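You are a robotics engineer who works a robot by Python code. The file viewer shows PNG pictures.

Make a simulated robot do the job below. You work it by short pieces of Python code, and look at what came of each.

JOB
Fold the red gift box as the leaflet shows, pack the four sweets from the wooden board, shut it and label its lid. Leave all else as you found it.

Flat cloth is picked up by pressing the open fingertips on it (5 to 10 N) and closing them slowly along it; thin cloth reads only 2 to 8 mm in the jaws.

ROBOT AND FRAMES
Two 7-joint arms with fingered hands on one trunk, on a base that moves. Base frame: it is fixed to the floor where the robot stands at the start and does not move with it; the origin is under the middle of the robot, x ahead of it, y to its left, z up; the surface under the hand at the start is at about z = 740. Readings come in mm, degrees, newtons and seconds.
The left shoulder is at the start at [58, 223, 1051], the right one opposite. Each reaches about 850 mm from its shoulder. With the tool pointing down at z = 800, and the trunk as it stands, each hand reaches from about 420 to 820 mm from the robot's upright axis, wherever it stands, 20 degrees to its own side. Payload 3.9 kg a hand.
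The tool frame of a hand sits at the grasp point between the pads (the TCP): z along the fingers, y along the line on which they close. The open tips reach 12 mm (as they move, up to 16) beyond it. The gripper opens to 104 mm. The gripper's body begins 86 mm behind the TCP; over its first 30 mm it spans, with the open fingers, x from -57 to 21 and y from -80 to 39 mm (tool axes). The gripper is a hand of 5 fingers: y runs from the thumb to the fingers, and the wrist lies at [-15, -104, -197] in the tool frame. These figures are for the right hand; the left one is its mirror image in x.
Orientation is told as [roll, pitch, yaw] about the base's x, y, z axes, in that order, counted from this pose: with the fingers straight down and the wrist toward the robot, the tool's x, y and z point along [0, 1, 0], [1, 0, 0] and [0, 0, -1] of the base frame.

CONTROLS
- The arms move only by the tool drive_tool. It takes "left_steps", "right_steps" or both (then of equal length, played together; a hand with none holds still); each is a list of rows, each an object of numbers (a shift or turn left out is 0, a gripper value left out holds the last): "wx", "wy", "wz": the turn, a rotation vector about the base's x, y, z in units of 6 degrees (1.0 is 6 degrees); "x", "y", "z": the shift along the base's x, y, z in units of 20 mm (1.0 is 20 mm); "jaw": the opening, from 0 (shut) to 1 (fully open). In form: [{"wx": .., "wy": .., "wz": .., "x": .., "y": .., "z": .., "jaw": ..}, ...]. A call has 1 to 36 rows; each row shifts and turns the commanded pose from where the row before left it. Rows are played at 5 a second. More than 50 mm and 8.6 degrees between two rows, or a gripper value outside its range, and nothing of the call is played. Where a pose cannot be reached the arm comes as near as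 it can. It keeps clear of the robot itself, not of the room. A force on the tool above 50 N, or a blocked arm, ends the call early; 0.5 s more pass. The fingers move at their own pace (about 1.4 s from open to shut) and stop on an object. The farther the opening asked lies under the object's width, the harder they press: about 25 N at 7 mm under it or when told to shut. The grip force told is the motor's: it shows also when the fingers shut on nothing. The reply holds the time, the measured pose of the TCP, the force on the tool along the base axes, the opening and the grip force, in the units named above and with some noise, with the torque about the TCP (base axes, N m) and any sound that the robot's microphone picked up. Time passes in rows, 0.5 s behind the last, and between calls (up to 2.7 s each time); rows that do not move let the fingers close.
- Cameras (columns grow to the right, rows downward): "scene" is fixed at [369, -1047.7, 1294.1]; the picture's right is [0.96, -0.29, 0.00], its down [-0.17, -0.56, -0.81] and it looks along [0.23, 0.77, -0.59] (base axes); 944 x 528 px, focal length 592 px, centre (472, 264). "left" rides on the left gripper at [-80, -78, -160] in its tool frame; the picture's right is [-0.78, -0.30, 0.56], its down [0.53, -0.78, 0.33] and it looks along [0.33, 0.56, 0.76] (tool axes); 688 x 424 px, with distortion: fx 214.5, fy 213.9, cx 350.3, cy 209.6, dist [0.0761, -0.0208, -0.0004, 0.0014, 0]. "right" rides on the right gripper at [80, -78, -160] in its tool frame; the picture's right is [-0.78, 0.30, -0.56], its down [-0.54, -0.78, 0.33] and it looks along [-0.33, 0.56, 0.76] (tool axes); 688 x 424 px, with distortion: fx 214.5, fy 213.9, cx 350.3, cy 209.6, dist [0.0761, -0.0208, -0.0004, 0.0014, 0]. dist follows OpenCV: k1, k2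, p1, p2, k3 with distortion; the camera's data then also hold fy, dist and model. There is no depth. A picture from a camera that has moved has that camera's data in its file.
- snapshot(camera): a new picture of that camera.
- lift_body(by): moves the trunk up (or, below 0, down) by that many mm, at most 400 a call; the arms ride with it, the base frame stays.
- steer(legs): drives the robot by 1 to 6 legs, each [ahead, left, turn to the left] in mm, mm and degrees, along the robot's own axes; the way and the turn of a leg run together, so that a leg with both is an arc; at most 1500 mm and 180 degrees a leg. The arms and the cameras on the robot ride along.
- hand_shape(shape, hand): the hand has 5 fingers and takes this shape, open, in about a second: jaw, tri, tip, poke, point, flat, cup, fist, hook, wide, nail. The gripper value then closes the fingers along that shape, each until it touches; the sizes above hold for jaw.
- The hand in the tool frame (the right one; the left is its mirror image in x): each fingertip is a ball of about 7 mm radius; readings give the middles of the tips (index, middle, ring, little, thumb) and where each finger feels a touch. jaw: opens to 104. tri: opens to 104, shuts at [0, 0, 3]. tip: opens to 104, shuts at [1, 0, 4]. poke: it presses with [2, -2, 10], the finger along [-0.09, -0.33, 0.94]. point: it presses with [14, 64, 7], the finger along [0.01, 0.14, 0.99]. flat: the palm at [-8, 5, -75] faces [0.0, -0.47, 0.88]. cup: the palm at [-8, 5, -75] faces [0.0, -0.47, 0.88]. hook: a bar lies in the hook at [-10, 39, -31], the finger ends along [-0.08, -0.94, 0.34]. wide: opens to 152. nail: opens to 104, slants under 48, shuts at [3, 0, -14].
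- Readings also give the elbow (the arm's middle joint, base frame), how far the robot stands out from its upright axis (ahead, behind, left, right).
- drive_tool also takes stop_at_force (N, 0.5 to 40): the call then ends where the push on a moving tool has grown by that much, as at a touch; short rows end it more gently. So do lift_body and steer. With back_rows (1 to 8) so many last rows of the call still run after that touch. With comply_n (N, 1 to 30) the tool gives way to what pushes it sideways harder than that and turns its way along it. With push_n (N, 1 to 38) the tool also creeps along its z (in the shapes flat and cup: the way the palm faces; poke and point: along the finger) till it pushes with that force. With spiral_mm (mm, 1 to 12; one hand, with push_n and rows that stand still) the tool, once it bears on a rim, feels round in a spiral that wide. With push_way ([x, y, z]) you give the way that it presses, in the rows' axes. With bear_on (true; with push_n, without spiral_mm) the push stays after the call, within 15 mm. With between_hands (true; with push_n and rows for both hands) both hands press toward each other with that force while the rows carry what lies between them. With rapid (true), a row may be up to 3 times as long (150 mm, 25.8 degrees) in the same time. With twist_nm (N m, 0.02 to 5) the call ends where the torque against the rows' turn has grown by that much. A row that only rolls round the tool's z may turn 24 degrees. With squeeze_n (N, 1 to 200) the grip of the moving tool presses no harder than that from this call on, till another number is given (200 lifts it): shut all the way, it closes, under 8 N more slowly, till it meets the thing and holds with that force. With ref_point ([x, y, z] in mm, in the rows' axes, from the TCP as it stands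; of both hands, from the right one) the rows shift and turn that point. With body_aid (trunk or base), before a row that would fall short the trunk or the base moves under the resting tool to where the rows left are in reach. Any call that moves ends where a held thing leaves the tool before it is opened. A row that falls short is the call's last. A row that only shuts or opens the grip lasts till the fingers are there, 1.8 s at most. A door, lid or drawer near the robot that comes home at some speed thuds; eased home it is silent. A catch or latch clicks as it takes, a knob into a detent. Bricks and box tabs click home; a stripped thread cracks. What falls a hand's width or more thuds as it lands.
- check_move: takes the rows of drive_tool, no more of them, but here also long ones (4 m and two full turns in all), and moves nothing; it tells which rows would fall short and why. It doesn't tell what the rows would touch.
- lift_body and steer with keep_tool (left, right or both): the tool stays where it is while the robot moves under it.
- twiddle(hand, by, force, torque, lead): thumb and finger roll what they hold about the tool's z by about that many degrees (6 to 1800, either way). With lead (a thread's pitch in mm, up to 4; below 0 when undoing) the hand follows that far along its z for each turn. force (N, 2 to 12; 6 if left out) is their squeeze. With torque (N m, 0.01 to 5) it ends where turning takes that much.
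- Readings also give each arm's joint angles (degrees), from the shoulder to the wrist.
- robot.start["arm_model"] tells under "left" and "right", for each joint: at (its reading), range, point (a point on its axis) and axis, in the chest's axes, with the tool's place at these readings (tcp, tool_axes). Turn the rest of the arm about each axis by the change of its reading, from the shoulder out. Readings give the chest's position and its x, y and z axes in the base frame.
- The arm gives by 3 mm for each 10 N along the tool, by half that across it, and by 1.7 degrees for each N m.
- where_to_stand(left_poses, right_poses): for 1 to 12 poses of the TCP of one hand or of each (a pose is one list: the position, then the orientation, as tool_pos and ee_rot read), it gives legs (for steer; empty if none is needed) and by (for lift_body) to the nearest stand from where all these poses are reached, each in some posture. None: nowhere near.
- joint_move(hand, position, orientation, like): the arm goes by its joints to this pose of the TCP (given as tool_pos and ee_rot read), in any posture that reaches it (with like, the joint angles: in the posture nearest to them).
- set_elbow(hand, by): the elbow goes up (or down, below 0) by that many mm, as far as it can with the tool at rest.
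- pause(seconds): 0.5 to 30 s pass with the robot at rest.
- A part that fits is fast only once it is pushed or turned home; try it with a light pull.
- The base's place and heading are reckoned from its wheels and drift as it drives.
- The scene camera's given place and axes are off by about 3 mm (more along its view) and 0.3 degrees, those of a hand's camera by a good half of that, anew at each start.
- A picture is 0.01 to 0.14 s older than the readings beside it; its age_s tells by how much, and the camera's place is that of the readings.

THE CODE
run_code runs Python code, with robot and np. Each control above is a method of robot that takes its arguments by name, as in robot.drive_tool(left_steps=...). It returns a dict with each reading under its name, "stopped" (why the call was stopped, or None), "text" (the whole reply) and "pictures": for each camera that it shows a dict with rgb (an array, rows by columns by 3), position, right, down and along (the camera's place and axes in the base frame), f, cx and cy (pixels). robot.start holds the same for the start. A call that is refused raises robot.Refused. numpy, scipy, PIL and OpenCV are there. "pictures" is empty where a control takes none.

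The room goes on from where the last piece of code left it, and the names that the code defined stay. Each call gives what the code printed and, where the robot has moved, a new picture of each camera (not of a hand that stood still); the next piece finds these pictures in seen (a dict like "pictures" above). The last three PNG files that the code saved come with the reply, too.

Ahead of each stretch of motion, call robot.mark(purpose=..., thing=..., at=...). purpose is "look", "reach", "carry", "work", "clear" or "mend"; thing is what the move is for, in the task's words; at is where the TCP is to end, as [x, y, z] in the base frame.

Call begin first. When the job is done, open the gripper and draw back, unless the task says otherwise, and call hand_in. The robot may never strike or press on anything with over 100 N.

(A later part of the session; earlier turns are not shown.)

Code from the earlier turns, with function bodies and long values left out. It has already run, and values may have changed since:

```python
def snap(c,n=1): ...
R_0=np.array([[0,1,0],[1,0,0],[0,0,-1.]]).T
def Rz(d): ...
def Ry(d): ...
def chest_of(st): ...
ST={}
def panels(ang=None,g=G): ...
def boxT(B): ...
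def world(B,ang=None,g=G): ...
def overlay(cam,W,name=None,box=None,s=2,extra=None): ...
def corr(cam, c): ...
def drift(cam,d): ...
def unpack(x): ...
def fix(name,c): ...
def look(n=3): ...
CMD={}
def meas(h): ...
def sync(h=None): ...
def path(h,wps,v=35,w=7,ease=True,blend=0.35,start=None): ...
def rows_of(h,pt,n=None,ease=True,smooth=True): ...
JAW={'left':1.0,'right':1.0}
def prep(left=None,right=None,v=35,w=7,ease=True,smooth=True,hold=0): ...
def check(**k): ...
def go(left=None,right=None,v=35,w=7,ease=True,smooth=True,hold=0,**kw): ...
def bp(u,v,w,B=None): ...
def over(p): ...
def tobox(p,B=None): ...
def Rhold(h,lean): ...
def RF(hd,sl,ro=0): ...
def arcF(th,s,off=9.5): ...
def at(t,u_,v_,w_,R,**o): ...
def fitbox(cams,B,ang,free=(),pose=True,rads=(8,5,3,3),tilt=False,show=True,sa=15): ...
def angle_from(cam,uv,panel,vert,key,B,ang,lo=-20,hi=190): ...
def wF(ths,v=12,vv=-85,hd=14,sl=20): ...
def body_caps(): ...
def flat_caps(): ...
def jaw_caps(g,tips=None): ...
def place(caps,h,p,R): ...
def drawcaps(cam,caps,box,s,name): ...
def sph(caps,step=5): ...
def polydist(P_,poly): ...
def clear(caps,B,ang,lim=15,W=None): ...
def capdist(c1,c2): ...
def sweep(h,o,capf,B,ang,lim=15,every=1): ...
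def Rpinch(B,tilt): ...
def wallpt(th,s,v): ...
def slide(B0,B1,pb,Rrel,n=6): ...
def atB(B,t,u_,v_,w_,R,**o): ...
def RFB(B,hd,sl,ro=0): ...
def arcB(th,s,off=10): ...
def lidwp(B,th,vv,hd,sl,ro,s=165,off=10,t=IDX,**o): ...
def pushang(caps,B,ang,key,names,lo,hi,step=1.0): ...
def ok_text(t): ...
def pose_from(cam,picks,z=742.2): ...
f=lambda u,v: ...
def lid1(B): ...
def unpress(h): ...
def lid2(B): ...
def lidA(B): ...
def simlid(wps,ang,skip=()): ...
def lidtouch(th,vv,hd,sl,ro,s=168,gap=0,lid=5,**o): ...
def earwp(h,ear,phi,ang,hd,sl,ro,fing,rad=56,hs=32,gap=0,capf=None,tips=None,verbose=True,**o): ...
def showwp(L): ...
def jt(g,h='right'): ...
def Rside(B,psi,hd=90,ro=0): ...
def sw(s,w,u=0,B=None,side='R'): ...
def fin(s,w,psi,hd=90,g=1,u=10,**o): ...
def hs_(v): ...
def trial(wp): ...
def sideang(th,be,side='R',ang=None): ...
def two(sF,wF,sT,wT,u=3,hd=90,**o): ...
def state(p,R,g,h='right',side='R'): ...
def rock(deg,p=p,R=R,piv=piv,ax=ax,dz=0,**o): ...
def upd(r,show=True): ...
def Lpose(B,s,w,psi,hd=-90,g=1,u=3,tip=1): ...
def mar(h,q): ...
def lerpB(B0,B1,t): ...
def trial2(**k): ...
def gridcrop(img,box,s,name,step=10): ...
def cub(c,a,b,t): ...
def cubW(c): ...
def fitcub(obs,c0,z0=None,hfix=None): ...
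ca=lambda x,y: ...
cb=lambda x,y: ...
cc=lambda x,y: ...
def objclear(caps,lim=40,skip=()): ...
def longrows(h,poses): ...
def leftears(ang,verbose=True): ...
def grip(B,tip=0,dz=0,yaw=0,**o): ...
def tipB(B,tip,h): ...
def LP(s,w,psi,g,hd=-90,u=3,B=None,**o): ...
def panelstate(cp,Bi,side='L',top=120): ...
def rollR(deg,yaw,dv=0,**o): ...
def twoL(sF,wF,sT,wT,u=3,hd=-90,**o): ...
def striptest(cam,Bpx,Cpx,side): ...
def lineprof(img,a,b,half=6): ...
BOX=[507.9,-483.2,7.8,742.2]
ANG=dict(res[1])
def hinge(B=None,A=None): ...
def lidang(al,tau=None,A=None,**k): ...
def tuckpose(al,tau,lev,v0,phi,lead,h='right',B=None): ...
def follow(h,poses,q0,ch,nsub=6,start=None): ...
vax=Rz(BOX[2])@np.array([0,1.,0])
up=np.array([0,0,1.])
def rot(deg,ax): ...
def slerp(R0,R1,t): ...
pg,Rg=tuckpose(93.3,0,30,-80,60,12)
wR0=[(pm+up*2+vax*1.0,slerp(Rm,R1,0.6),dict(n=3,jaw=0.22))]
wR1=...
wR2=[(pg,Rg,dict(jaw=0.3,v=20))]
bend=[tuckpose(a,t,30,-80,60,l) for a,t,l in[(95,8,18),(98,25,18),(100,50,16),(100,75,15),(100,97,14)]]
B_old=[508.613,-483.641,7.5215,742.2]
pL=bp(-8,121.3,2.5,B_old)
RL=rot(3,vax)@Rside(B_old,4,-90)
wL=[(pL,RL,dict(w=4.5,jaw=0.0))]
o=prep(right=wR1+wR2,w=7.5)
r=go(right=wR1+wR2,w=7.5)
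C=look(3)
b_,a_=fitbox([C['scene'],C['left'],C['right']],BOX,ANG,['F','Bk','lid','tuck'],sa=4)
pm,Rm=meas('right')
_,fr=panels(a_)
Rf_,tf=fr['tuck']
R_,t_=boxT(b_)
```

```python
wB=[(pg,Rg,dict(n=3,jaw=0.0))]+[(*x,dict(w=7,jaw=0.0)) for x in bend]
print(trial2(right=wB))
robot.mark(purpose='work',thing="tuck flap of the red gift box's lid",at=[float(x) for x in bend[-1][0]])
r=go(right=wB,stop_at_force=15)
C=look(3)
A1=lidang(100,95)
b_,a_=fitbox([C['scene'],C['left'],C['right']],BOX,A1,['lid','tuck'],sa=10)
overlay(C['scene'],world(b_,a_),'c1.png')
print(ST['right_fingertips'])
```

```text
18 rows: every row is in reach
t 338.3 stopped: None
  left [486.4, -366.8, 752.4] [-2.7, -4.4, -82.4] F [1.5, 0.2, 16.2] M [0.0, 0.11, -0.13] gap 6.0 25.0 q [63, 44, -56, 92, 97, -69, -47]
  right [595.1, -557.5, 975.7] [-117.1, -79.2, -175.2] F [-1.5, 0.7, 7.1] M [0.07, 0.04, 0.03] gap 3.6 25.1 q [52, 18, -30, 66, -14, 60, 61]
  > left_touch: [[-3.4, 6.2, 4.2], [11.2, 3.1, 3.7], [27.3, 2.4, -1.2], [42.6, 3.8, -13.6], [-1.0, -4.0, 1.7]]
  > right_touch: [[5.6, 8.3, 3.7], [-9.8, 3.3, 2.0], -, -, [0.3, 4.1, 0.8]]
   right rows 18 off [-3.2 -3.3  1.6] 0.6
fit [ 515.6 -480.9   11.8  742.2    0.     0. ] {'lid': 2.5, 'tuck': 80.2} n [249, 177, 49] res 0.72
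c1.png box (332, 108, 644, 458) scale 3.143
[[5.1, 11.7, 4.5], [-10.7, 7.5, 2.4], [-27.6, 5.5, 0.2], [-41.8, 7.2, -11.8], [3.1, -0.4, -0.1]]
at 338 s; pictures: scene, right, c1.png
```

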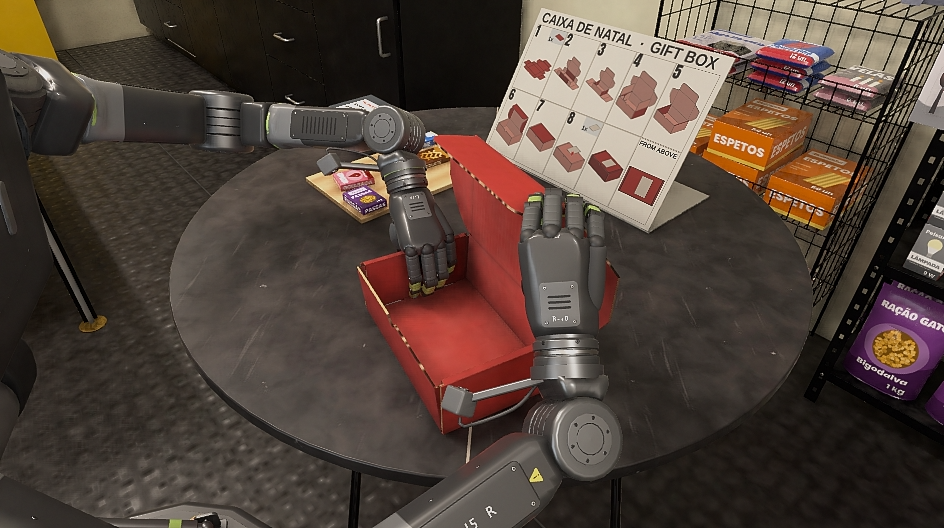

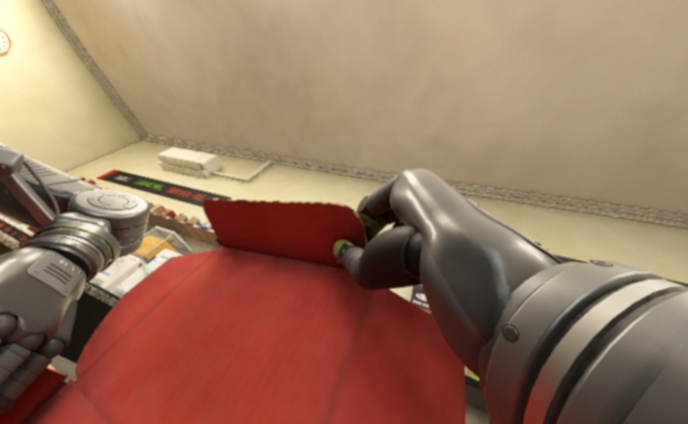

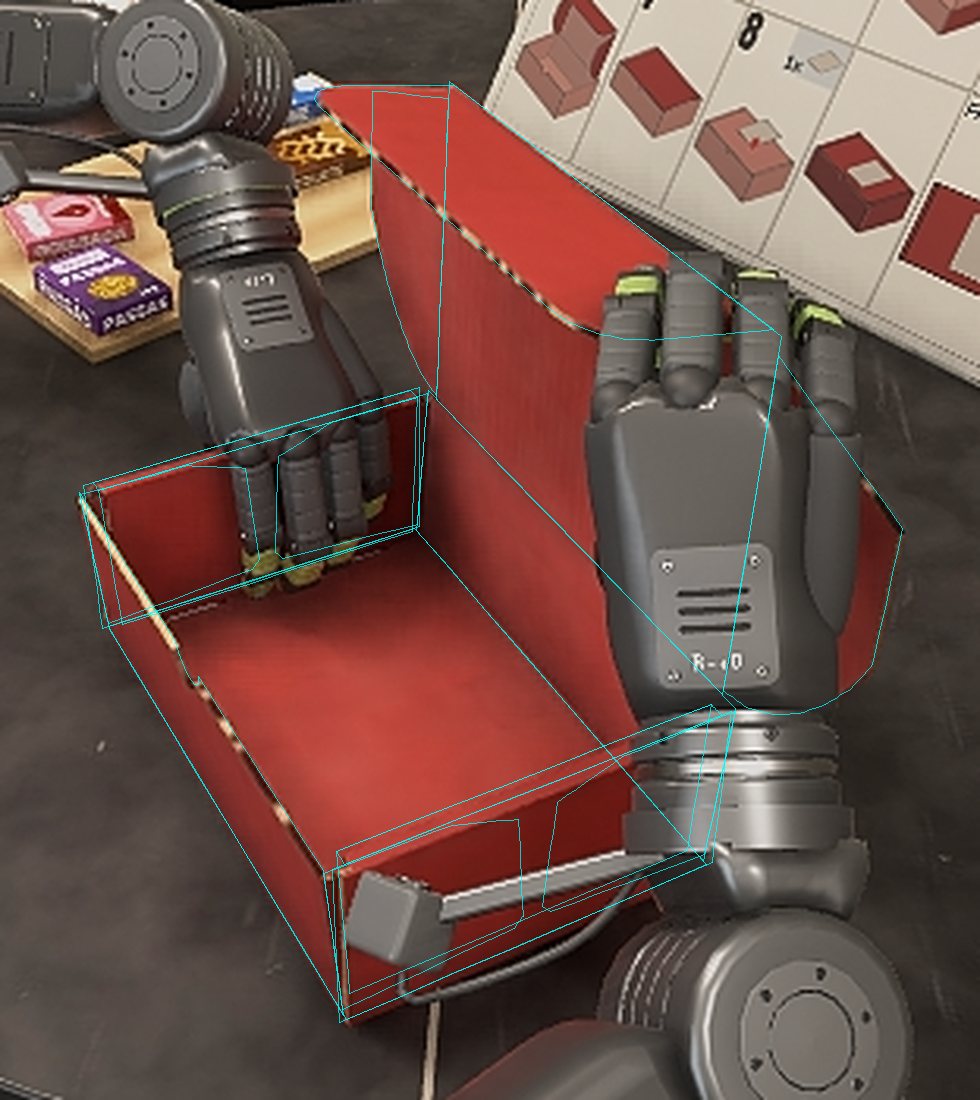

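```python
b_,a_=fitbox([C['scene'],C['left'],C['right']],b_,a_,['F','Bk','lid','tuck','dL','dR'],sa=4,rads=(5,3,3))
print(fitbox([C['scene']],b_,a_,['F','Bk','lid','tuck'],sa=4,rads=(4,3))[0])
overlay(C['left'],world(b_,a_),'c1.png',box=(130,0,460,300),s=3.5)
BOX=[float(x) for x in b_[:4]];ANG=a_
pm,Rm=meas('right')
_,fr=panels(a_);Rf_,tf=fr['tuck'];R_,t_=boxT(b_)
for n,t in zip('IMRLT',ST['right_fingertips']): print(n,(Rf_.T@(R_.T@(pm+Rm@np.array(t)-t_)-tf)).round(1))
pl,Rl=meas('left')
for n,t in zip('IMRLT',ST['left_fingertips']): print(n,tobox(pl+Rl@np.array(t)).round(1))
cre=R_@tf+t_;vax=Rz(BOX[2])@np.array([0,1.,0]);uax=Rz(BOX[2])@np.array([1.,0,0])
p,R=CMD['right'];p2=p+(rot(-16,vax)@(pm-cre)-(pm-cre))-uax*2;R2=rot(-11,vax)@R
print(p2-p,clear(place(jaw_caps(0.03),'right',p2+(pm-p),R2),BOX,lidang(91,95),20))
print(trial2(right=[(p2,R2,dict(w=4))]))
```

```text
fit [ 515.2 -480.9   11.8  742.2    0.     0. ] {'F': 87.1, 'Bk': 86.1, 'lid': 1.6, 'tuck': 80.3, 'dL': -0.8, 'dR': -1.4} n [250, 188, 50] res 0.56
fit [ 515.8 -483.8   11.7  742.2    0.     0. ] {'F': 84.3, 'Bk': 87.3, 'lid': -0.1, 'tuck': 79.0} n [244] res 0.19
[np.float64(515.8211648262172), np.float64(-483.7943991817741), np.float64(11.664537476928295), 742.2, 0, 0]
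c1.png box (130, 0, 460, 300) scale 3.5
I [ 32.8 -84.5  -4.9]
M [ 20.3 -95.1  -5.8]
R [   7.8 -106.4   -9.2]
L [   3.9 -124.3  -13.1]
T [ 29.1 -89.7   6.5]
I [ -8.7 109.1   7.9]
M [  5.5 106.8   6.2]
R [ 20.9 106.7   9.4]
L [ 37.6 107.   20.4]
T [ -6.1 126.3   6.6]
[-1.0747054  -0.2236922  -7.53917102] {'lid': (3, 'R'), 'dR': (10, 'R'), 'tuck': (-8, 'I')}
4 rows: every row is in reach
at 338 s; pictures: scene, c1.png
```

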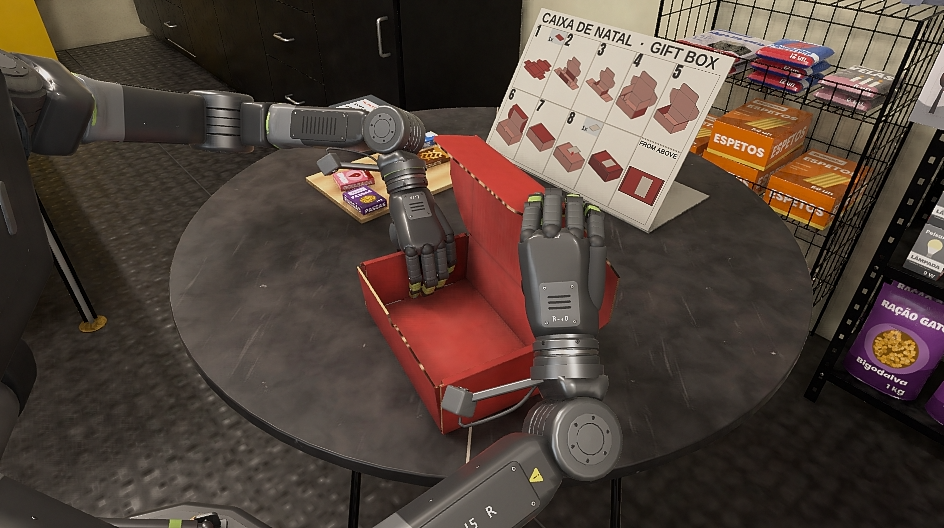

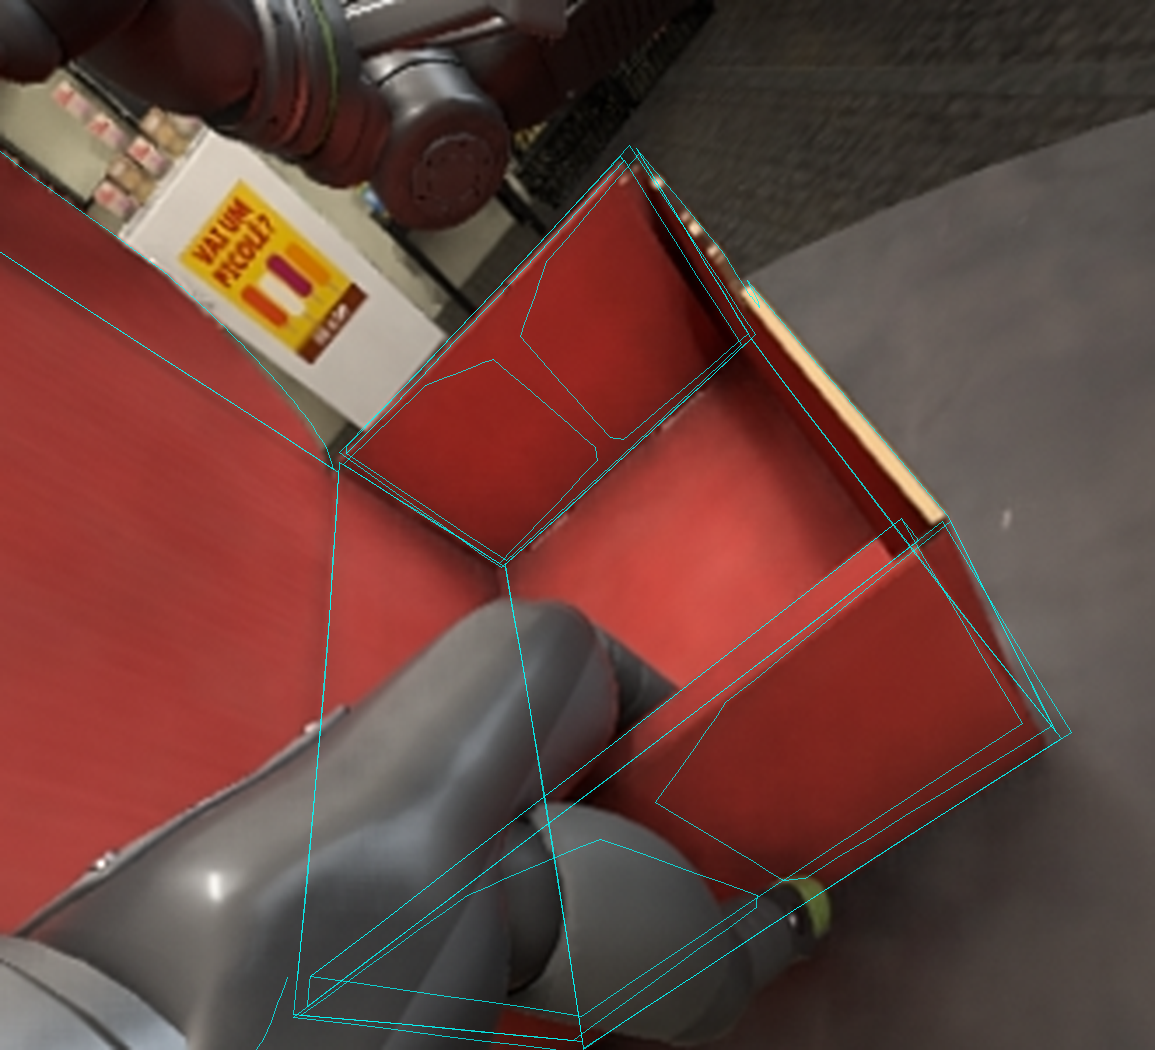

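```python
BOX=[515.8,-484.0,11.7,742.2];ANG.update(F=85,Bk=86.5,lid=0.8,tuck=79.5,dL=0,dR=0)
robot.mark(purpose='work',thing="tuck flap of the red gift box's lid",at=[float(x) for x in p2])
r=go(right=[(p2+[0,0,-1.0],R2,dict(w=4))],stop_at_force=12)
c=fix('scene',snap('scene',3))
b_,a_=fitbox([c],BOX,dict(ANG,tuck=93),['F','Bk','lid','tuck'],sa=5,rads=(6,4,3))
```

```text
t 339.7 stopped: None
  left [486.4, -366.8, 752.4] [-2.7, -4.4, -82.4] F [0.4, 0.6, 16.5] M [0.0, 0.11, -0.13] gap 6.0 24.7 q [63, 44, -56, 92, 97, -69, -47]
  right [595.0, -556.8, 966.1] [-121.3, -68.1, -171.3] F [-1.7, 1.7, 5.9] M [0.05, 0.07, -0.04] gap 4.2 24.9 q [55, 13, -29, 54, -15, 75, 52]
  > left_touch: [[-3.4, 5.7, 3.6], [11.0, 4.2, 2.9], [27.3, 3.4, -1.6], [42.5, 2.2, -13.5], [-1.4, -3.4, 1.4]]
  > right_touch: [[6.5, 7.5, 3.9], [-9.9, 3.2, 1.4], [-25.5, 0.2, 0.7], -, [0.3, 2.3, 1.2]]
   right rows 4 off [-2.2 -2.4  0.5] 0.5
fit [ 515.7 -482.7   11.8  742.2    0.     0. ] {'F': 84.6, 'Bk': 86.3, 'lid': 1.3, 'tuck': 98.1} n [259] res 0.19
at 340 s; pictures: scene, right
```

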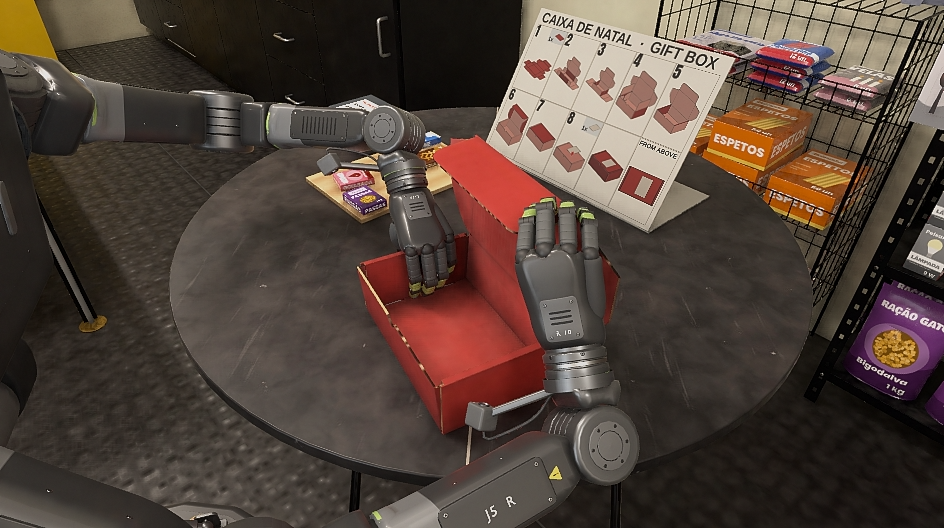

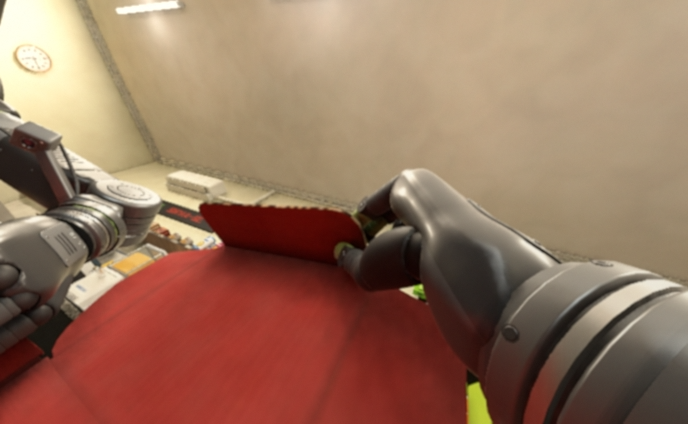

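```python
BOX=[515.7,-483.6,11.8,742.2];ANG.update(F=84.8,Bk=86.4,lid=1.2,tuck=52,dL=0,dR=0)
uax=Rz(BOX[2])@np.array([1.,0,0]);vax=Rz(BOX[2])@np.array([0,1.,0])
def Rpush(yaw,pit,roll=0,h='right',B=None):
    "fingers point inward (yaw 0) or to the back (yaw 90), pit below level, back of the hand up"
    B=B or BOX;sg=1 if h=='right' else -1
    return Rz(B[2]+sg*(90-yaw))@Ry(-(90-pit))@R_0@Rz(sg*roll)
def fpose(u,s,w,yaw,pit=32,roll=0,h='right',g=0,B=None,**o):
    sg=1 if h=='right' else -1;R=Rpush(yaw,pit,roll,h,B);return (bp(u,-sg*s,w,B)-R@jt(g,h)[0],R,o)
def flapsim(h,o,al0,th0=0,g=0,side='R',B=None):
    B=B or BOX;rows,P_,RR=o[h];al,th=al0,th0;out=[]
    poses=[]
    for i in range(len(P_)-1):
        for t in(0.25,.5,.75,1): poses.append((i+1,t,P_[i]+(P_[i+1]-P_[i])*t,slerp(RR[i].as_matrix(),RR[i+1].as_matrix(),t)))
    Ef=lambda t: 0.5*4.5*t*t if t<28 else 0.5*4.5*784+126*(t-28)
    for i,t,p,R in poses:
        caps=place(jaw_caps(g),h,p,R);S,Rr,N=sph([c for c in caps if c[0] not in('wrist','flange','cam','camarm')],4)
        def cl(a,t_):
            d=polydist(S,world(B,lidang(a,**{'d'+side:t_}))['d'+side])-Rr-1.3;j=d.argmin();return d[j],N[j]
        best=None
        for a in al+np.arange(-6,6.1,1.5):
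            tt=th
            while cl(a,tt)[0]<0 and tt<th+14: tt+=1.0
            if cl(a,tt)[0]<0: continue
            E=0.5*8*(a-al0)**2+Ef(tt)
            if best is None or E<best[0]: best=(E,a,tt)
        if best is None: print('lost',i);break
        _,al,th=best
        if t==1:
            an=lidang(al,**{'d'+side:th});print(i,'al',round(al),'th',round(th),cl(al,th)[1],round(cl(al,th)[0],1),{k:v for k,v in clear(caps,B,an,10).items() if k!='d'+side})
sweepR=[fpose(108,163,136,28),fpose(80,164,136,30),fpose(52,160,136,34),fpose(36,145,136,42),fpose(35,120,136,52),fpose(45,94,136,64),fpose(66,73,136,76),fpose(78,66,136,80)]
sv=CMD['right'];CMD['right']=sweepR[0][:2]
o=prep(right=[(a,b,dict(v=16)) for a,b,_ in sweepR[1:]]);CMD['right']=sv
import time;t0=time.time();flapsim('right',o,92.4);print(time.time()-t0)
oo=follow('right',[x[:2] for x in sweepR],ST['right_joint angles'],chest_of(ST))
for q,wv,pts in oo: print(q.round().astype(int).tolist(),round(wv,1),pts[3].round())
```

```text
1 al 88 th 6 Ip 0.9 {}
2 al 83 th 10 Ip 0.9 {}
3 al 80 th 17 Ip 0.3 {}
4 al 76 th 24 I 0.1 {}
5 al 71 th 35 I 0.1 {}
6 al 82 th 62 I 0.2 {}
7 al 89 th 81 I 0.0 {}
8 al 92 th 98 I 0.1 {}
9 al 97 th 114 I 0.1 {}
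10 al 103 th 128 I 0.3 {}
11 al 103 th 145 I 0.1 {}
12 al 107 th 156 I 0.2 {}
13 al 109 th 164 I 0.3 {}
11.291070938110352
[71, 26, -50, 40, -29, 68, 84] 0.0 [ 310. -864.  921.]
[65, 34, -49, 57, -28, 59, 86] 0.0 [ 277. -904.  905.]
[59, 41, -48, 73, -26, 48, 87] 0.0 [ 241. -937.  894.]
[52, 46, -47, 88, -26, 31, 87] 0.0 [ 210. -958.  886.]
[49, 47, -49, 100, -28, 10, 87] 0.0 [ 198. -962.  878.]
[50, 43, -55, 108, -29, -13, 84] 0.0 [ 207. -948.  870.]
[50, 35, -58, 109, -30, -33, 79] 0.0 [ 228. -908.  848.]
[50, 31, -58, 107, -31, -38, 77] 0.0 [ 236. -887.  839.]
at 340 s; pictures: none, as the robot has not moved
```

```python
p,R=CMD['right'];pm,Rm=meas('right')
_,fr=panels(lidang(92.4,98));R_,t_=boxT(BOX);cre=R_@fr['tuck'][1]+t_
p1=p+(rot(38,vax)@(pm-cre)-(pm-cre));R1=rot(32,vax)@R
v1=fpose(100,205,215,28);v2=fpose(112,196,140,28)
wR=[(p1,R1,dict(w=7,jaw=0.25)),(p1-R1[:,2]*50,slerp(R1,v1[1],0.35),dict(v=25,jaw=0.25)),(v1[0],v1[1],dict(jaw=0.1)),(v2[0],v2[1],dict(jaw=0.0))]
pl,Rl=CMD['left'];pml,_=meas('left');pl2=pl+np.array([0.3,-2,-6.5]);Rl2=Rz(7)@Rl
wL=[(pl2,Rl2,dict(n=5)),(pl2,Rl2,dict(n=9))]
o=prep(right=wR,left=wL);sweep('right',o,jaw_caps,BOX,lambda i:lidang(92.4,max(52,98-9*i)),10,1)
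print(trial2(right=wR,left=wL))
```

```text
0 [65, -86, 223] {'lid': (0, 'R'), 'dR': (9, 'R'), 'tuck': (-9, 'I')}
1 [65, -86, 225] {'lid': (1, 'R'), 'tuck': (-9, 'I')}
2 [65, -86, 228] {'lid': (4, 'R'), 'tuck': (-9, 'I')}
3 [65, -86, 231] {'lid': (7, 'R'), 'tuck': (-9, 'I')}
4 [65, -86, 235] {'tuck': (-8, 'I')}
5 [65, -87, 238] {'tuck': (-8, 'I')}
6 [62, -92, 241] {'tuck': (-5, 'I')}
7 [52, -107, 244] {'tuck': (-10, 'I')}
8 [45, -125, 244] {'tuck': (0, 'I')}
9 [53, -147, 238] {}
10 [69, -169, 229] {}
11 [86, -192, 220] {'dR': (6, 'T')}
12 [100, -209, 206] {}
13 [107, -210, 180] {}
14 [111, -207, 154] {}
15 [114, -205, 136] {}
15 rows: every row is in reach
at 340 s; pictures: scene
```

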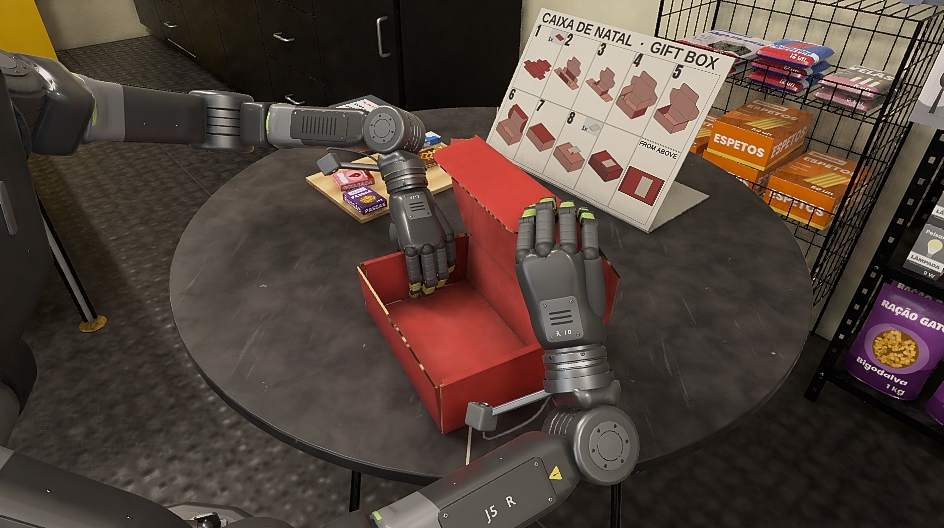

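```python
v1=fpose(98,212,215,28);v2=fpose(112,194,139,28)
wR=[(p1,R1,dict(w=7,jaw=0.28)),(p1-vax*55+up*3-uax*4,slerp(R1,v1[1],0.35),dict(v=25,jaw=0.28)),(v1[0],v1[1],dict(jaw=0.12)),(v2[0],v2[1],dict(jaw=0.0))]
o=prep(right=wR,left=wL);sweep('right',o,jaw_caps,BOX,lambda i:lidang(92.4,max(52,98-9*i)),10,1)
print(trial2(right=wR,left=wL))
robot.mark(purpose='reach',thing="right dust flap of the red gift box's lid",at=[float(x) for x in v2[0]])
r=go(right=wR,left=wL)
if not r['stopped']: CMD['left']=(pl2,Rl2)
c=fix('scene',snap('scene',3))
b_,a_=fitbox([c],BOX,lidang(92.4,52),['F','Bk','lid','tuck','dL'],sa=6,rads=(8,5,3))
```

```text
0 [65, -86, 223] {'lid': (0, 'R'), 'dR': (9, 'R'), 'tuck': (-9, 'I')}
1 [65, -86, 225] {'lid': (1, 'R'), 'tuck': (-9, 'I')}
2 [65, -86, 228] {'lid': (4, 'R'), 'tuck': (-9, 'I')}
3 [65, -86, 231] {'lid': (7, 'R'), 'tuck': (-9, 'I')}
4 [65, -86, 235] {'tuck': (-8, 'I')}
5 [65, -86, 238] {'tuck': (-7, 'I')}
6 [65, -91, 241] {'tuck': (-2, 'I')}
7 [64, -108, 242] {'tuck': (-2, 'I')}
8 [63, -129, 243] {'tuck': (4, 'I')}
9 [68, -152, 239] {}
10 [78, -176, 230] {'dR': (6, 'T')}
11 [90, -200, 219] {}
12 [100, -215, 203] {}
13 [106, -213, 177] {}
14 [111, -207, 152] {}
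15 [114, -203, 135] {}
15 rows: every row is in reach
t 344.1 stopped: None
  left [487.1, -368.9, 753.6] [-2.4, -4.4, -76.0] F [-3.8, 5.8, 28.7] M [0.1, -0.01, -0.38] gap 6.0 25.0 q [62, 46, -56, 95, 93, -65, -40]
  right [668.1, -660.7, 878.6] [0.0, -57.3, 74.0] F [-0.4, 0.5, 0.7] M [0.03, -0.02, -0.02] gap 0.0 24.8 q [76, 25, -54, 30, -26, 75, 82]
  > left_touch: [[-3.4, 5.2, 4.6], [10.6, 4.3, 3.5], [28.0, 4.5, -1.2], [43.5, 6.0, -11.8], [-0.6, -6.1, 2.7]]
   left rows 15 off [ 2.  -2.5 14.6] 1.0
   right rows 15 off [-0.7 -1.6  0.4] 0.7
fit [ 516.4 -484.2   11.9  742.2    0.     0. ] {'F': 84.1, 'Bk': 84.9, 'lid': 2.1, 'tuck': 49.4, 'dL': 2.5} n [350] res 0.24
at 344 s; pictures: scene, right, left
```

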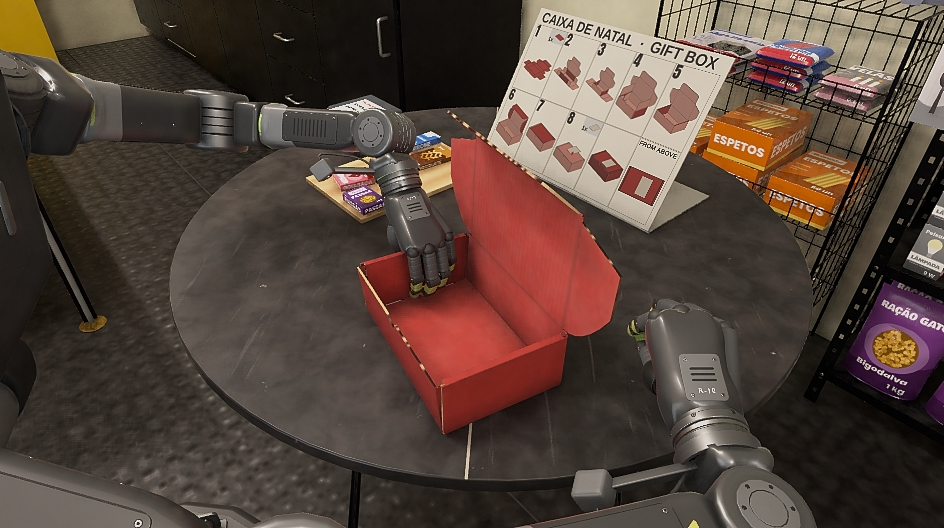

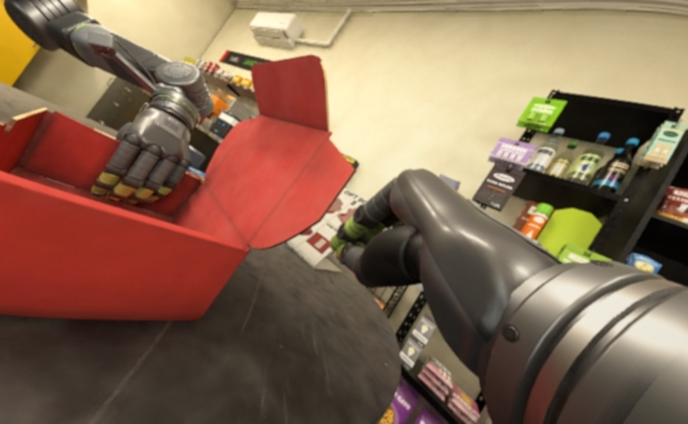

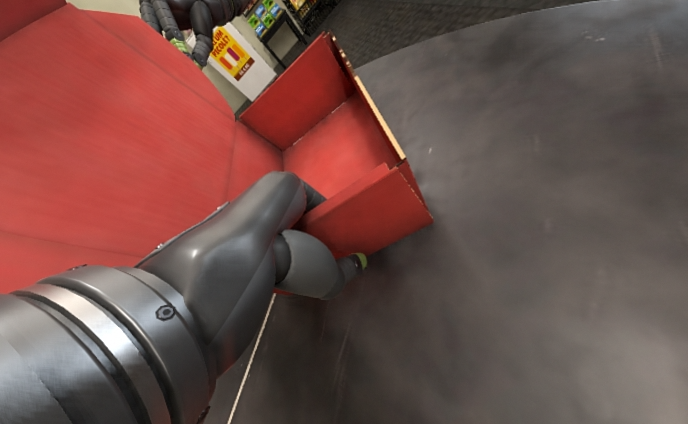

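```python
BOX=[516.2,-484.0,11.9,742.2];ANG.update(F=84.5,Bk=85.8,lid=1.2,tuck=49.5,dL=0,dR=0)
pts=[(108,168,137,28),(80,163,136,30),(52,159,136,34),(37,145,136,42),(35,122,136,52)]
wR=[fpose(*x,v=16) for x in pts]
pl,Rl=CMD['left'];pl2=pl+np.array([-1.7,2.6,0])
wL=[(pl2,Rl,dict(n=2)),(pl2,Rl,dict(n=6))]
print(trial2(right=wR,left=wL))
robot.mark(purpose='work',thing="right dust flap of the red gift box's lid",at=[float(x) for x in wR[-1][0]])
r=go(right=wR,left=wL)
if not r['stopped']: CMD['left']=(pl2,Rl)
C=look(3)
b_,a_=fitbox([C['scene']],BOX,lidang(88,49.5,dR=80),['lid','dR'],sa=12,rads=(10,6,4,3))
overlay(C['scene'],world(b_,a_),'c1.png')
```

```text
10 rows: every row is in reach
t 346.4 stopped: None
  left [486.7, -368.5, 753.6] [-2.2, -4.6, -76.0] F [1.0, 1.3, 26.2] M [0.04, -0.01, -0.36] gap 6.0 24.4 q [62, 46, -56, 96, 93, -64, -40]
  right [573.9, -609.3, 873.7] [-0.5, -57.4, 50.3] F [0.7, -1.5, 0.4] M [-0.02, -0.01, 0.0] gap 0.0 25.2 q [50, 48, -51, 100, -26, 10, 86]
  > left_touch: [[-3.5, 5.0, 5.0], [12.1, 5.1, 4.6], [27.8, 4.7, -0.9], [43.0, 6.4, -11.7], [-0.3, -4.6, 1.8]]
   left rows 10 off [ 3.3 -4.7 14.6] 1.2
   right rows 10 off [-1.7 -3.8 -1.5] 0.7
fit [ 515.9 -479.7   12.3  742.2    0.     0. ] {'lid': 5.8, 'dR': 80.0} n [236] res 0.28
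c1.png box (330, 89, 597, 457) scale 2.989
at 346 s; pictures: scene, right, c1.png
```

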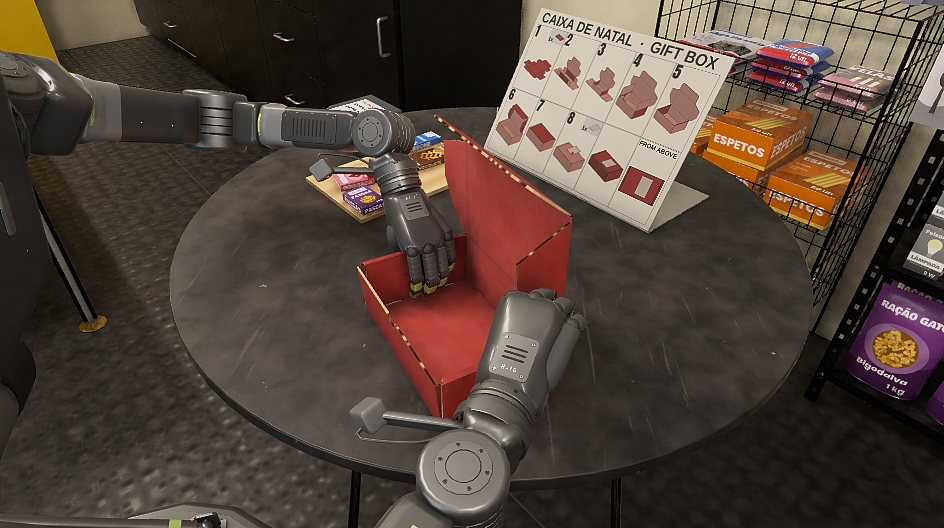

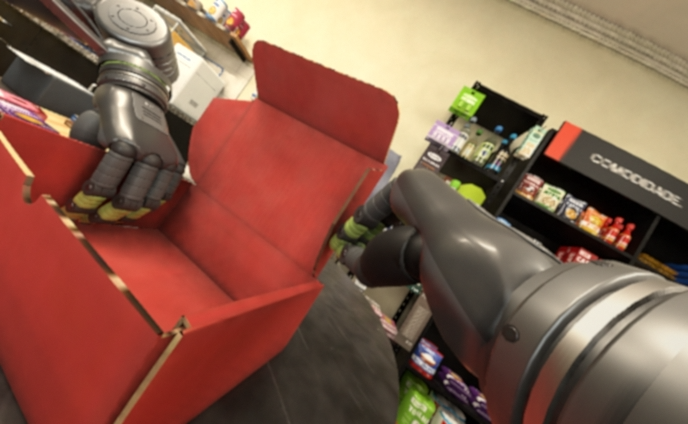

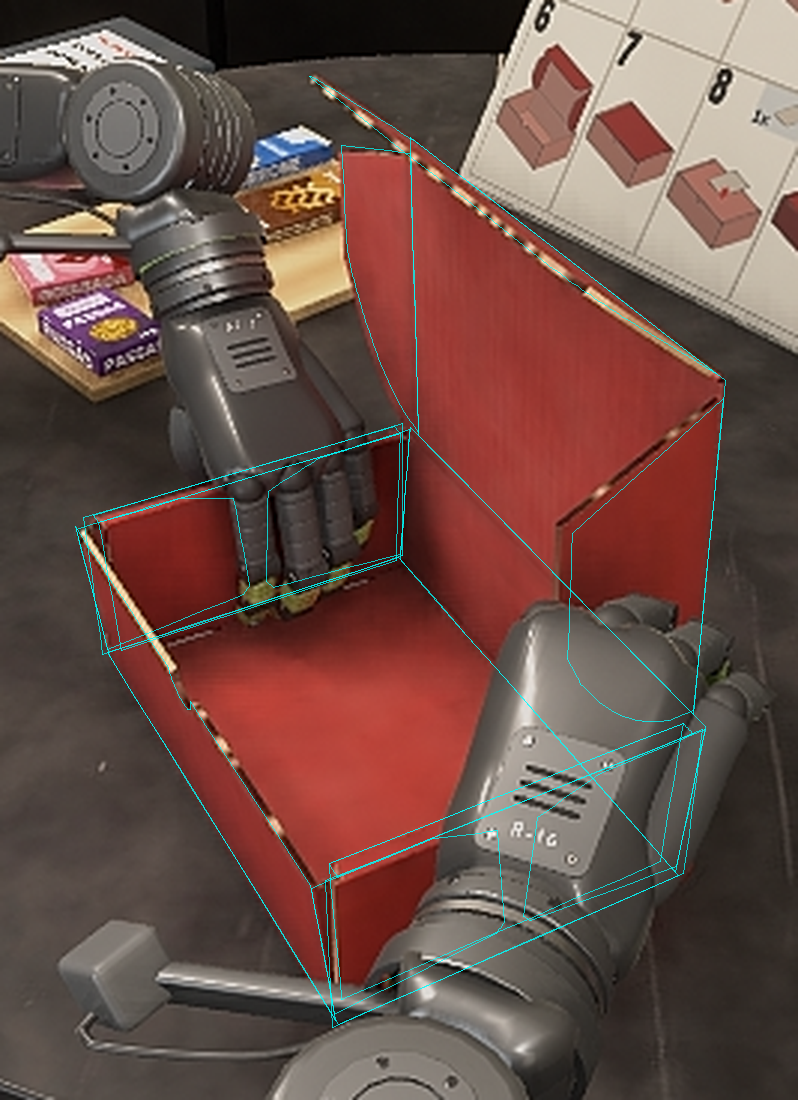

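```python
pts=[(45,94,136,64),(64,74,136,75),(74,67,136,79)]
wR=[fpose(*x,v=16) for x in pts]
print(trial2(right=wR))
robot.mark(purpose='work',thing="right dust flap of the red gift box's lid",at=[float(x) for x in wR[-1][0]])
r=go(right=wR)
C=look(3)
b_,a_=fitbox([C['scene'],C['left'],C['right']],BOX,lidang(103,49.5,dR=152),['lid','dR'],pose=False,sa=12,rads=(10,6,4,3))
overlay(C['scene'],world(b_,a_),'c1.png');overlay(C['left'],world(b_,a_),'c2.png',box=(0,0,400,300),s=3)
```

```text
6 rows: every row is in reach
t 348.0 stopped: None
  left [486.7, -368.4, 753.6] [-2.4, -4.8, -75.9] F [1.1, 1.0, 26.0] M [0.0, -0.02, -0.31] gap 6.0 25.1 q [62, 46, -56, 96, 93, -64, -40]
  right [595.2, -544.7, 873.7] [-0.5, -57.0, 23.7] F [-1.9, -0.6, -1.7] M [0.02, 0.0, 0.0] gap 0.0 24.4 q [54, 34, -62, 109, -30, -39, 80]
  > left_touch: [[-4.7, 5.4, 5.5], [12.1, 5.1, 4.0], [28.8, 4.8, -1.0], [42.7, 6.4, -12.2], [-1.1, -4.7, 1.4]]
   right rows 6 off [-3.  -2.1 -1.5] 1.1
fit [ 516.2 -484.    11.9  742.2    0.     0. ] {'lid': -3.4, 'dR': 159.6} n [244, 149, 36] res 1.39
c1.png box (331, 80, 618, 460) scale 2.895
c2.png box (0, 0, 400, 300) scale 3
at 348 s; pictures: scene, right, c1.png, c2.png
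```

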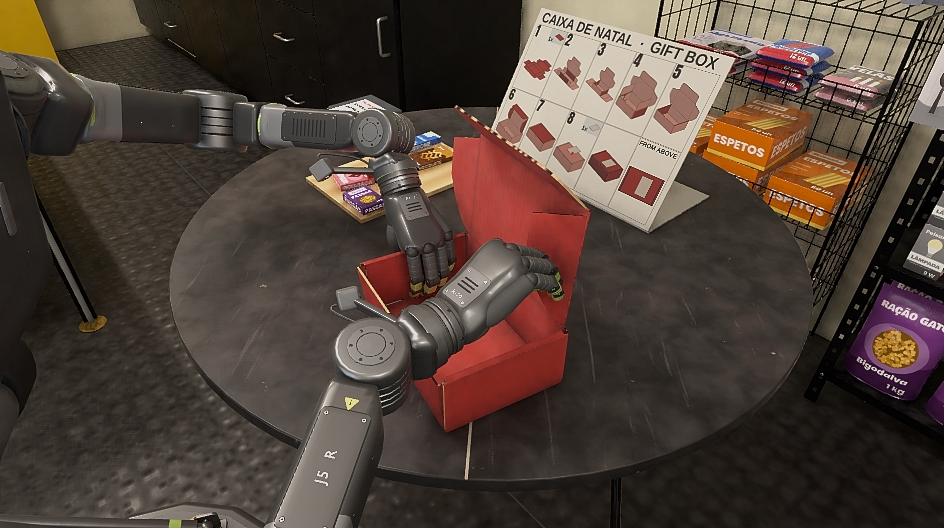

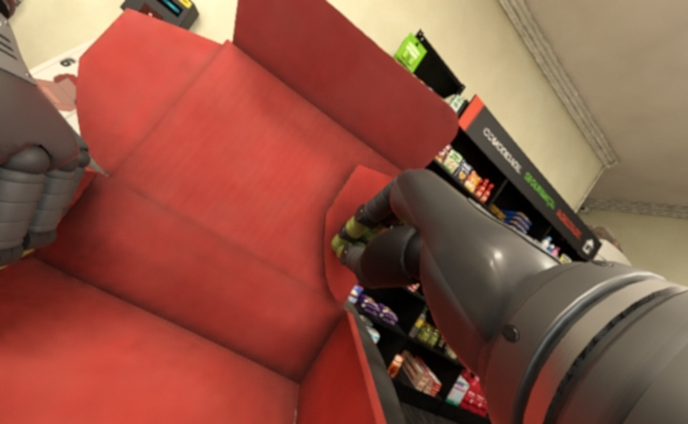

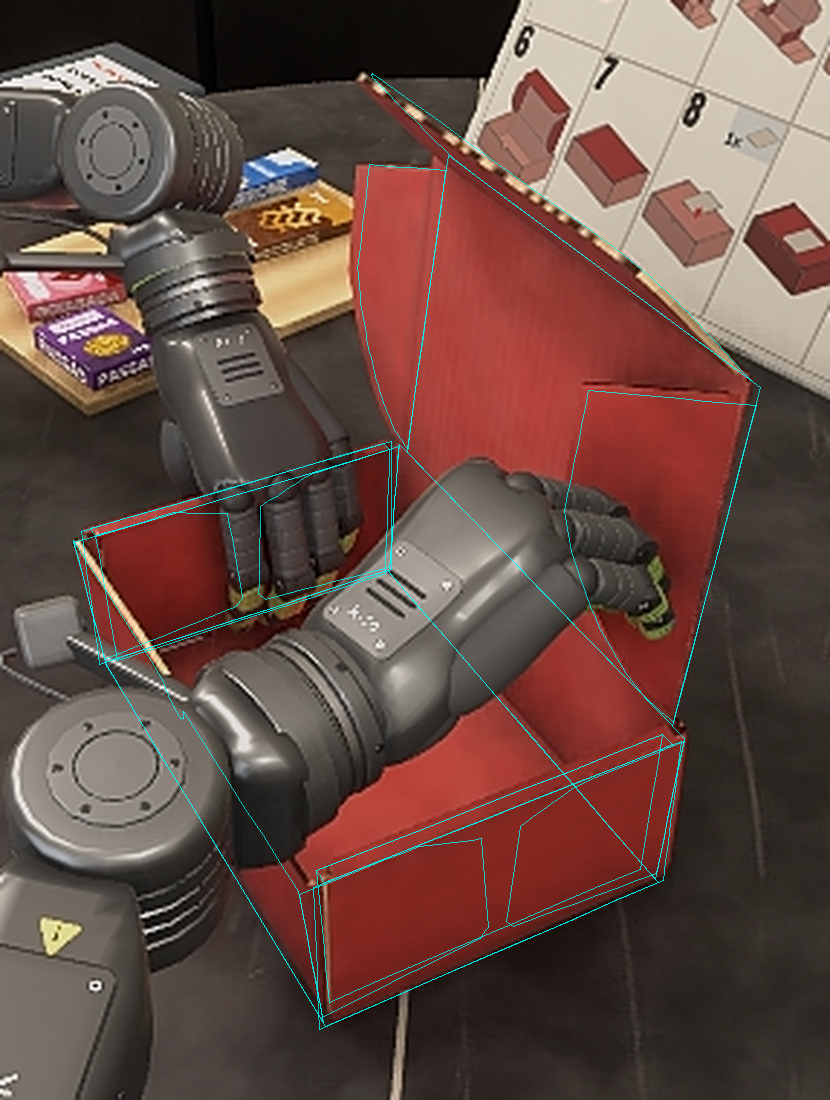

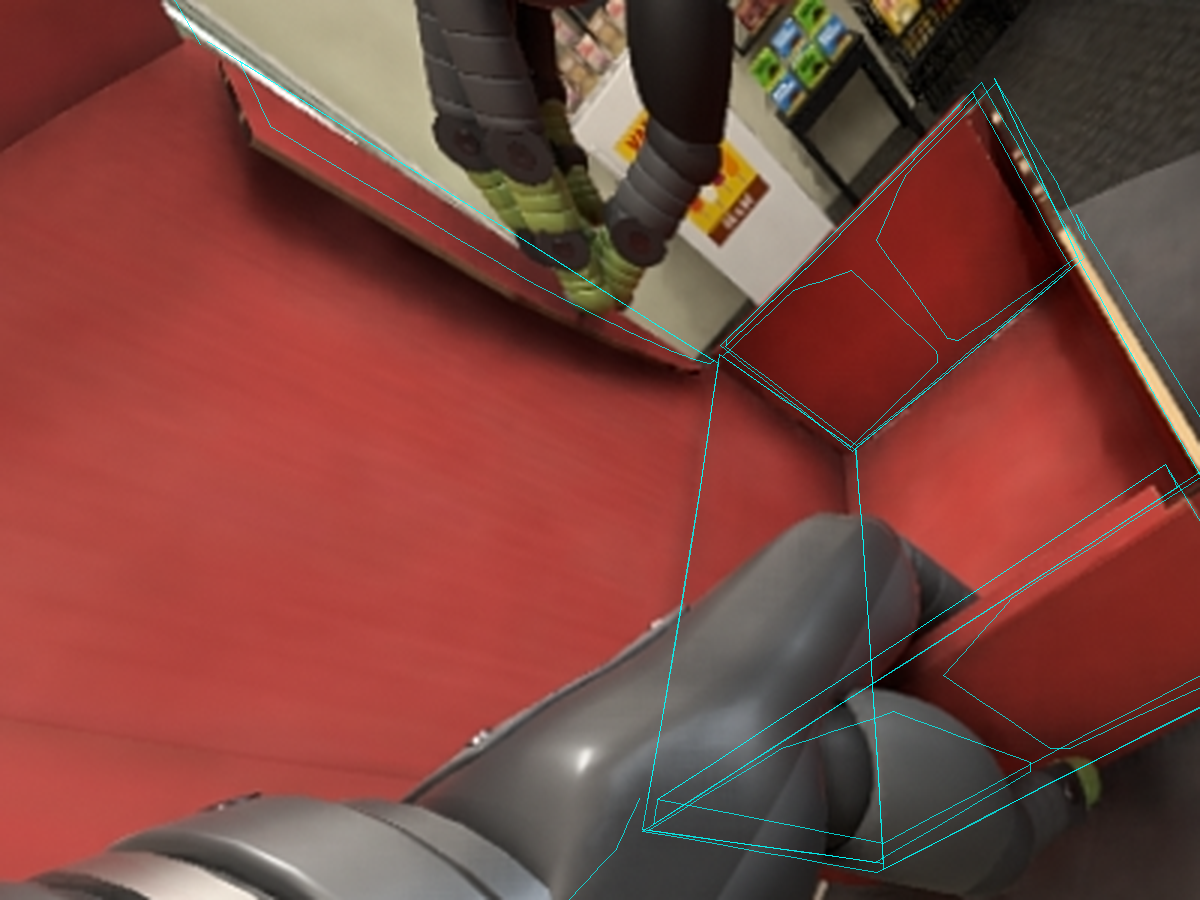

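```python
b_,a_=fitbox([C['scene'],C['left'],C['right']],[518.5,-484,13.2,742.2],lidang(95,49.5,dR=168),['Bk','lid','dR','F'],sa=6,rads=(8,5,4,3))
overlay(C['left'],world(b_,a_),'c2.png',box=(0,0,400,300),s=3)
print(fitbox([C['scene']],b_,a_,['lid','dR'],sa=4,rads=(4,3))[0])
```

```text
fit [ 518.4 -481.8   13.2  742.2    0.     0. ] {'Bk': 86.5, 'lid': -2.2, 'dR': 167.5, 'F': 85.9} n [260, 194, 88] res 0.96
c2.png box (0, 0, 400, 300) scale 3
fit [ 517.3 -482.2   12.9  742.2    0.     0. ] {'lid': -3.2, 'dR': 167.5} n [264] res 0.4
[np.float64(517.3308067315112), np.float64(-482.24435148985515), np.float64(12.940972955007364), 742.2, 0, 0]
at 348 s; pictures: c2.png
```

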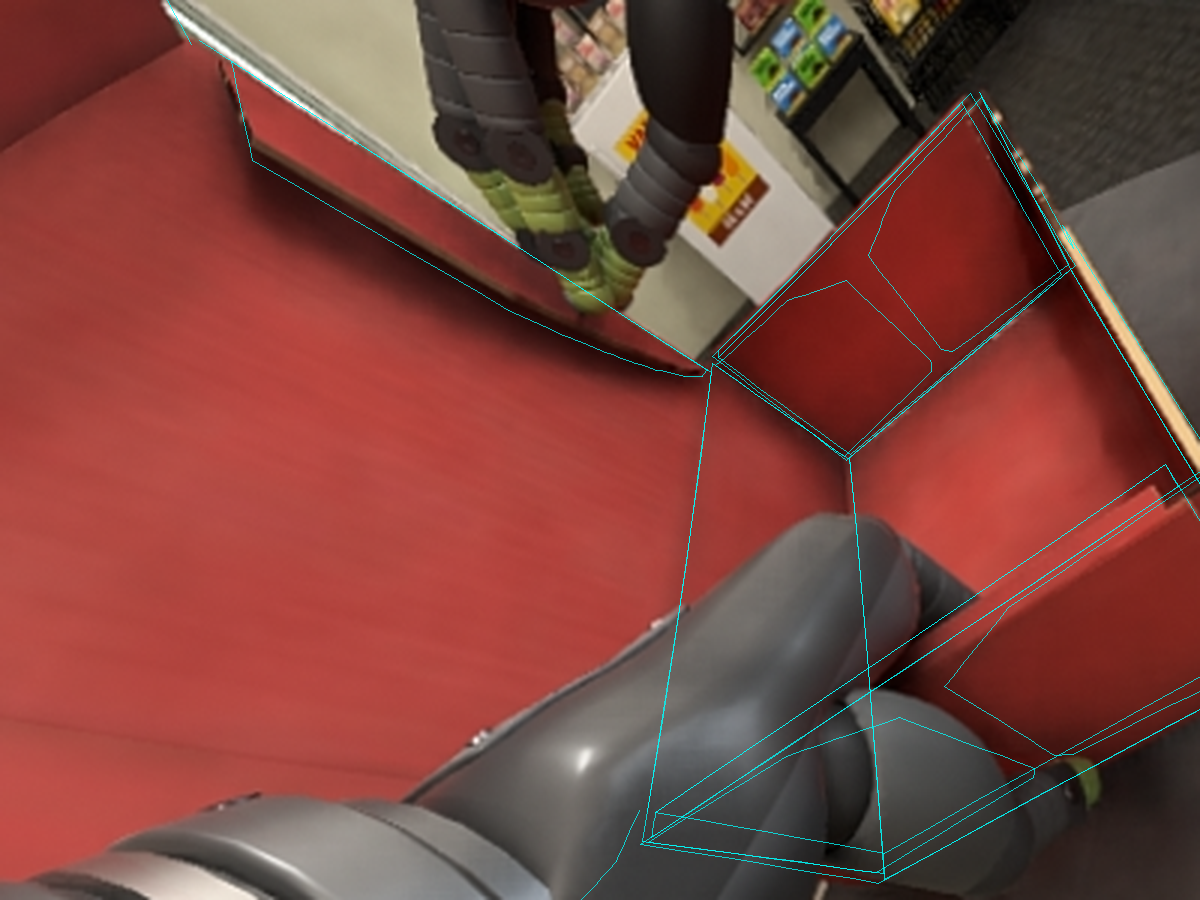

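```python
BOX=[517.8,-483.5,13.0,742.2];ANG.update(F=85,Bk=86,lid=1.5,tuck=49.5,dL=0,dR=95)
uax=Rz(BOX[2])@np.array([1.,0,0]);vax=Rz(BOX[2])@np.array([0,1.,0])
def lowpose(u,v,w,R,g=0,h='right',**o):
    t=jt(g,h)@R.T;j=t[:,2].argmin();return (bp(u,v,w)-t[j],R,o)
Rh=Rpush(24,74)
hold=lowpose(-32,-32,8.5,Rh)
wR=[fpose(40,72,134,74,34,v=22),fpose(0,62,128,62,44),lowpose(-26,-38,95,Rpush(36,66)),lowpose(-32,-32,45,Rh,v=25),(hold[0],Rh,dict(v=18))]
o=prep(right=wR);sweep('right',o,jaw_caps,BOX,ANG,14,1);print(trial2(right=wR))
capsR=place(jaw_caps(0),'right',hold[0],Rh)
pl,Rl=meas('left');print(capdist(capsR,place(jaw_caps(0.05),'left',pl,Rl)))
ptsL=[(112,194,139,28),(108,168,137,28),(80,163,136,30),(52,159,136,34),(37,145,136,42),(35,122,136,52),(45,94,136,63),(64,74,136,72),(72,68,136,75)]
swL=[fpose(*x,h='left') for x in ptsL]
for p,R,_ in swL: print(capdist(capsR,place(jaw_caps(0),'left',p,R)),end=' ')
print()
oo=follow('left',[(pl+[0,0,110],Rl)]+[x[:2] for x in swL],ST['left_joint angles'],chest_of(ST))
for q,wv,pts in oo: print(q.round().astype(int).tolist(),round(wv,1),pts[3].round())
print(robot.check_move(left_steps=longrows('left',[(pl+[0,0,110],Rl)]+[x[:2] for x in swL]))['text'])
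```

```text
Traceback (most recent call last):
  File "code155", line 7, in <module>
    wR=[fpose(40,72,134,74,34,v=22),fpose(0,62,128,62,44),lowpose(-26,-38,95,Rpush(36,66)),lowpose(-32,-32,45,Rh,v=25),(hold[0],Rh,dict(v=18))]
                                                                                           ~~~~~~~^^^^^^^^^^^^^^^^^^^^
TypeError: lowpose() got multiple values for argument 'v'
at 348 s; pictures: none, as the robot has not moved
```

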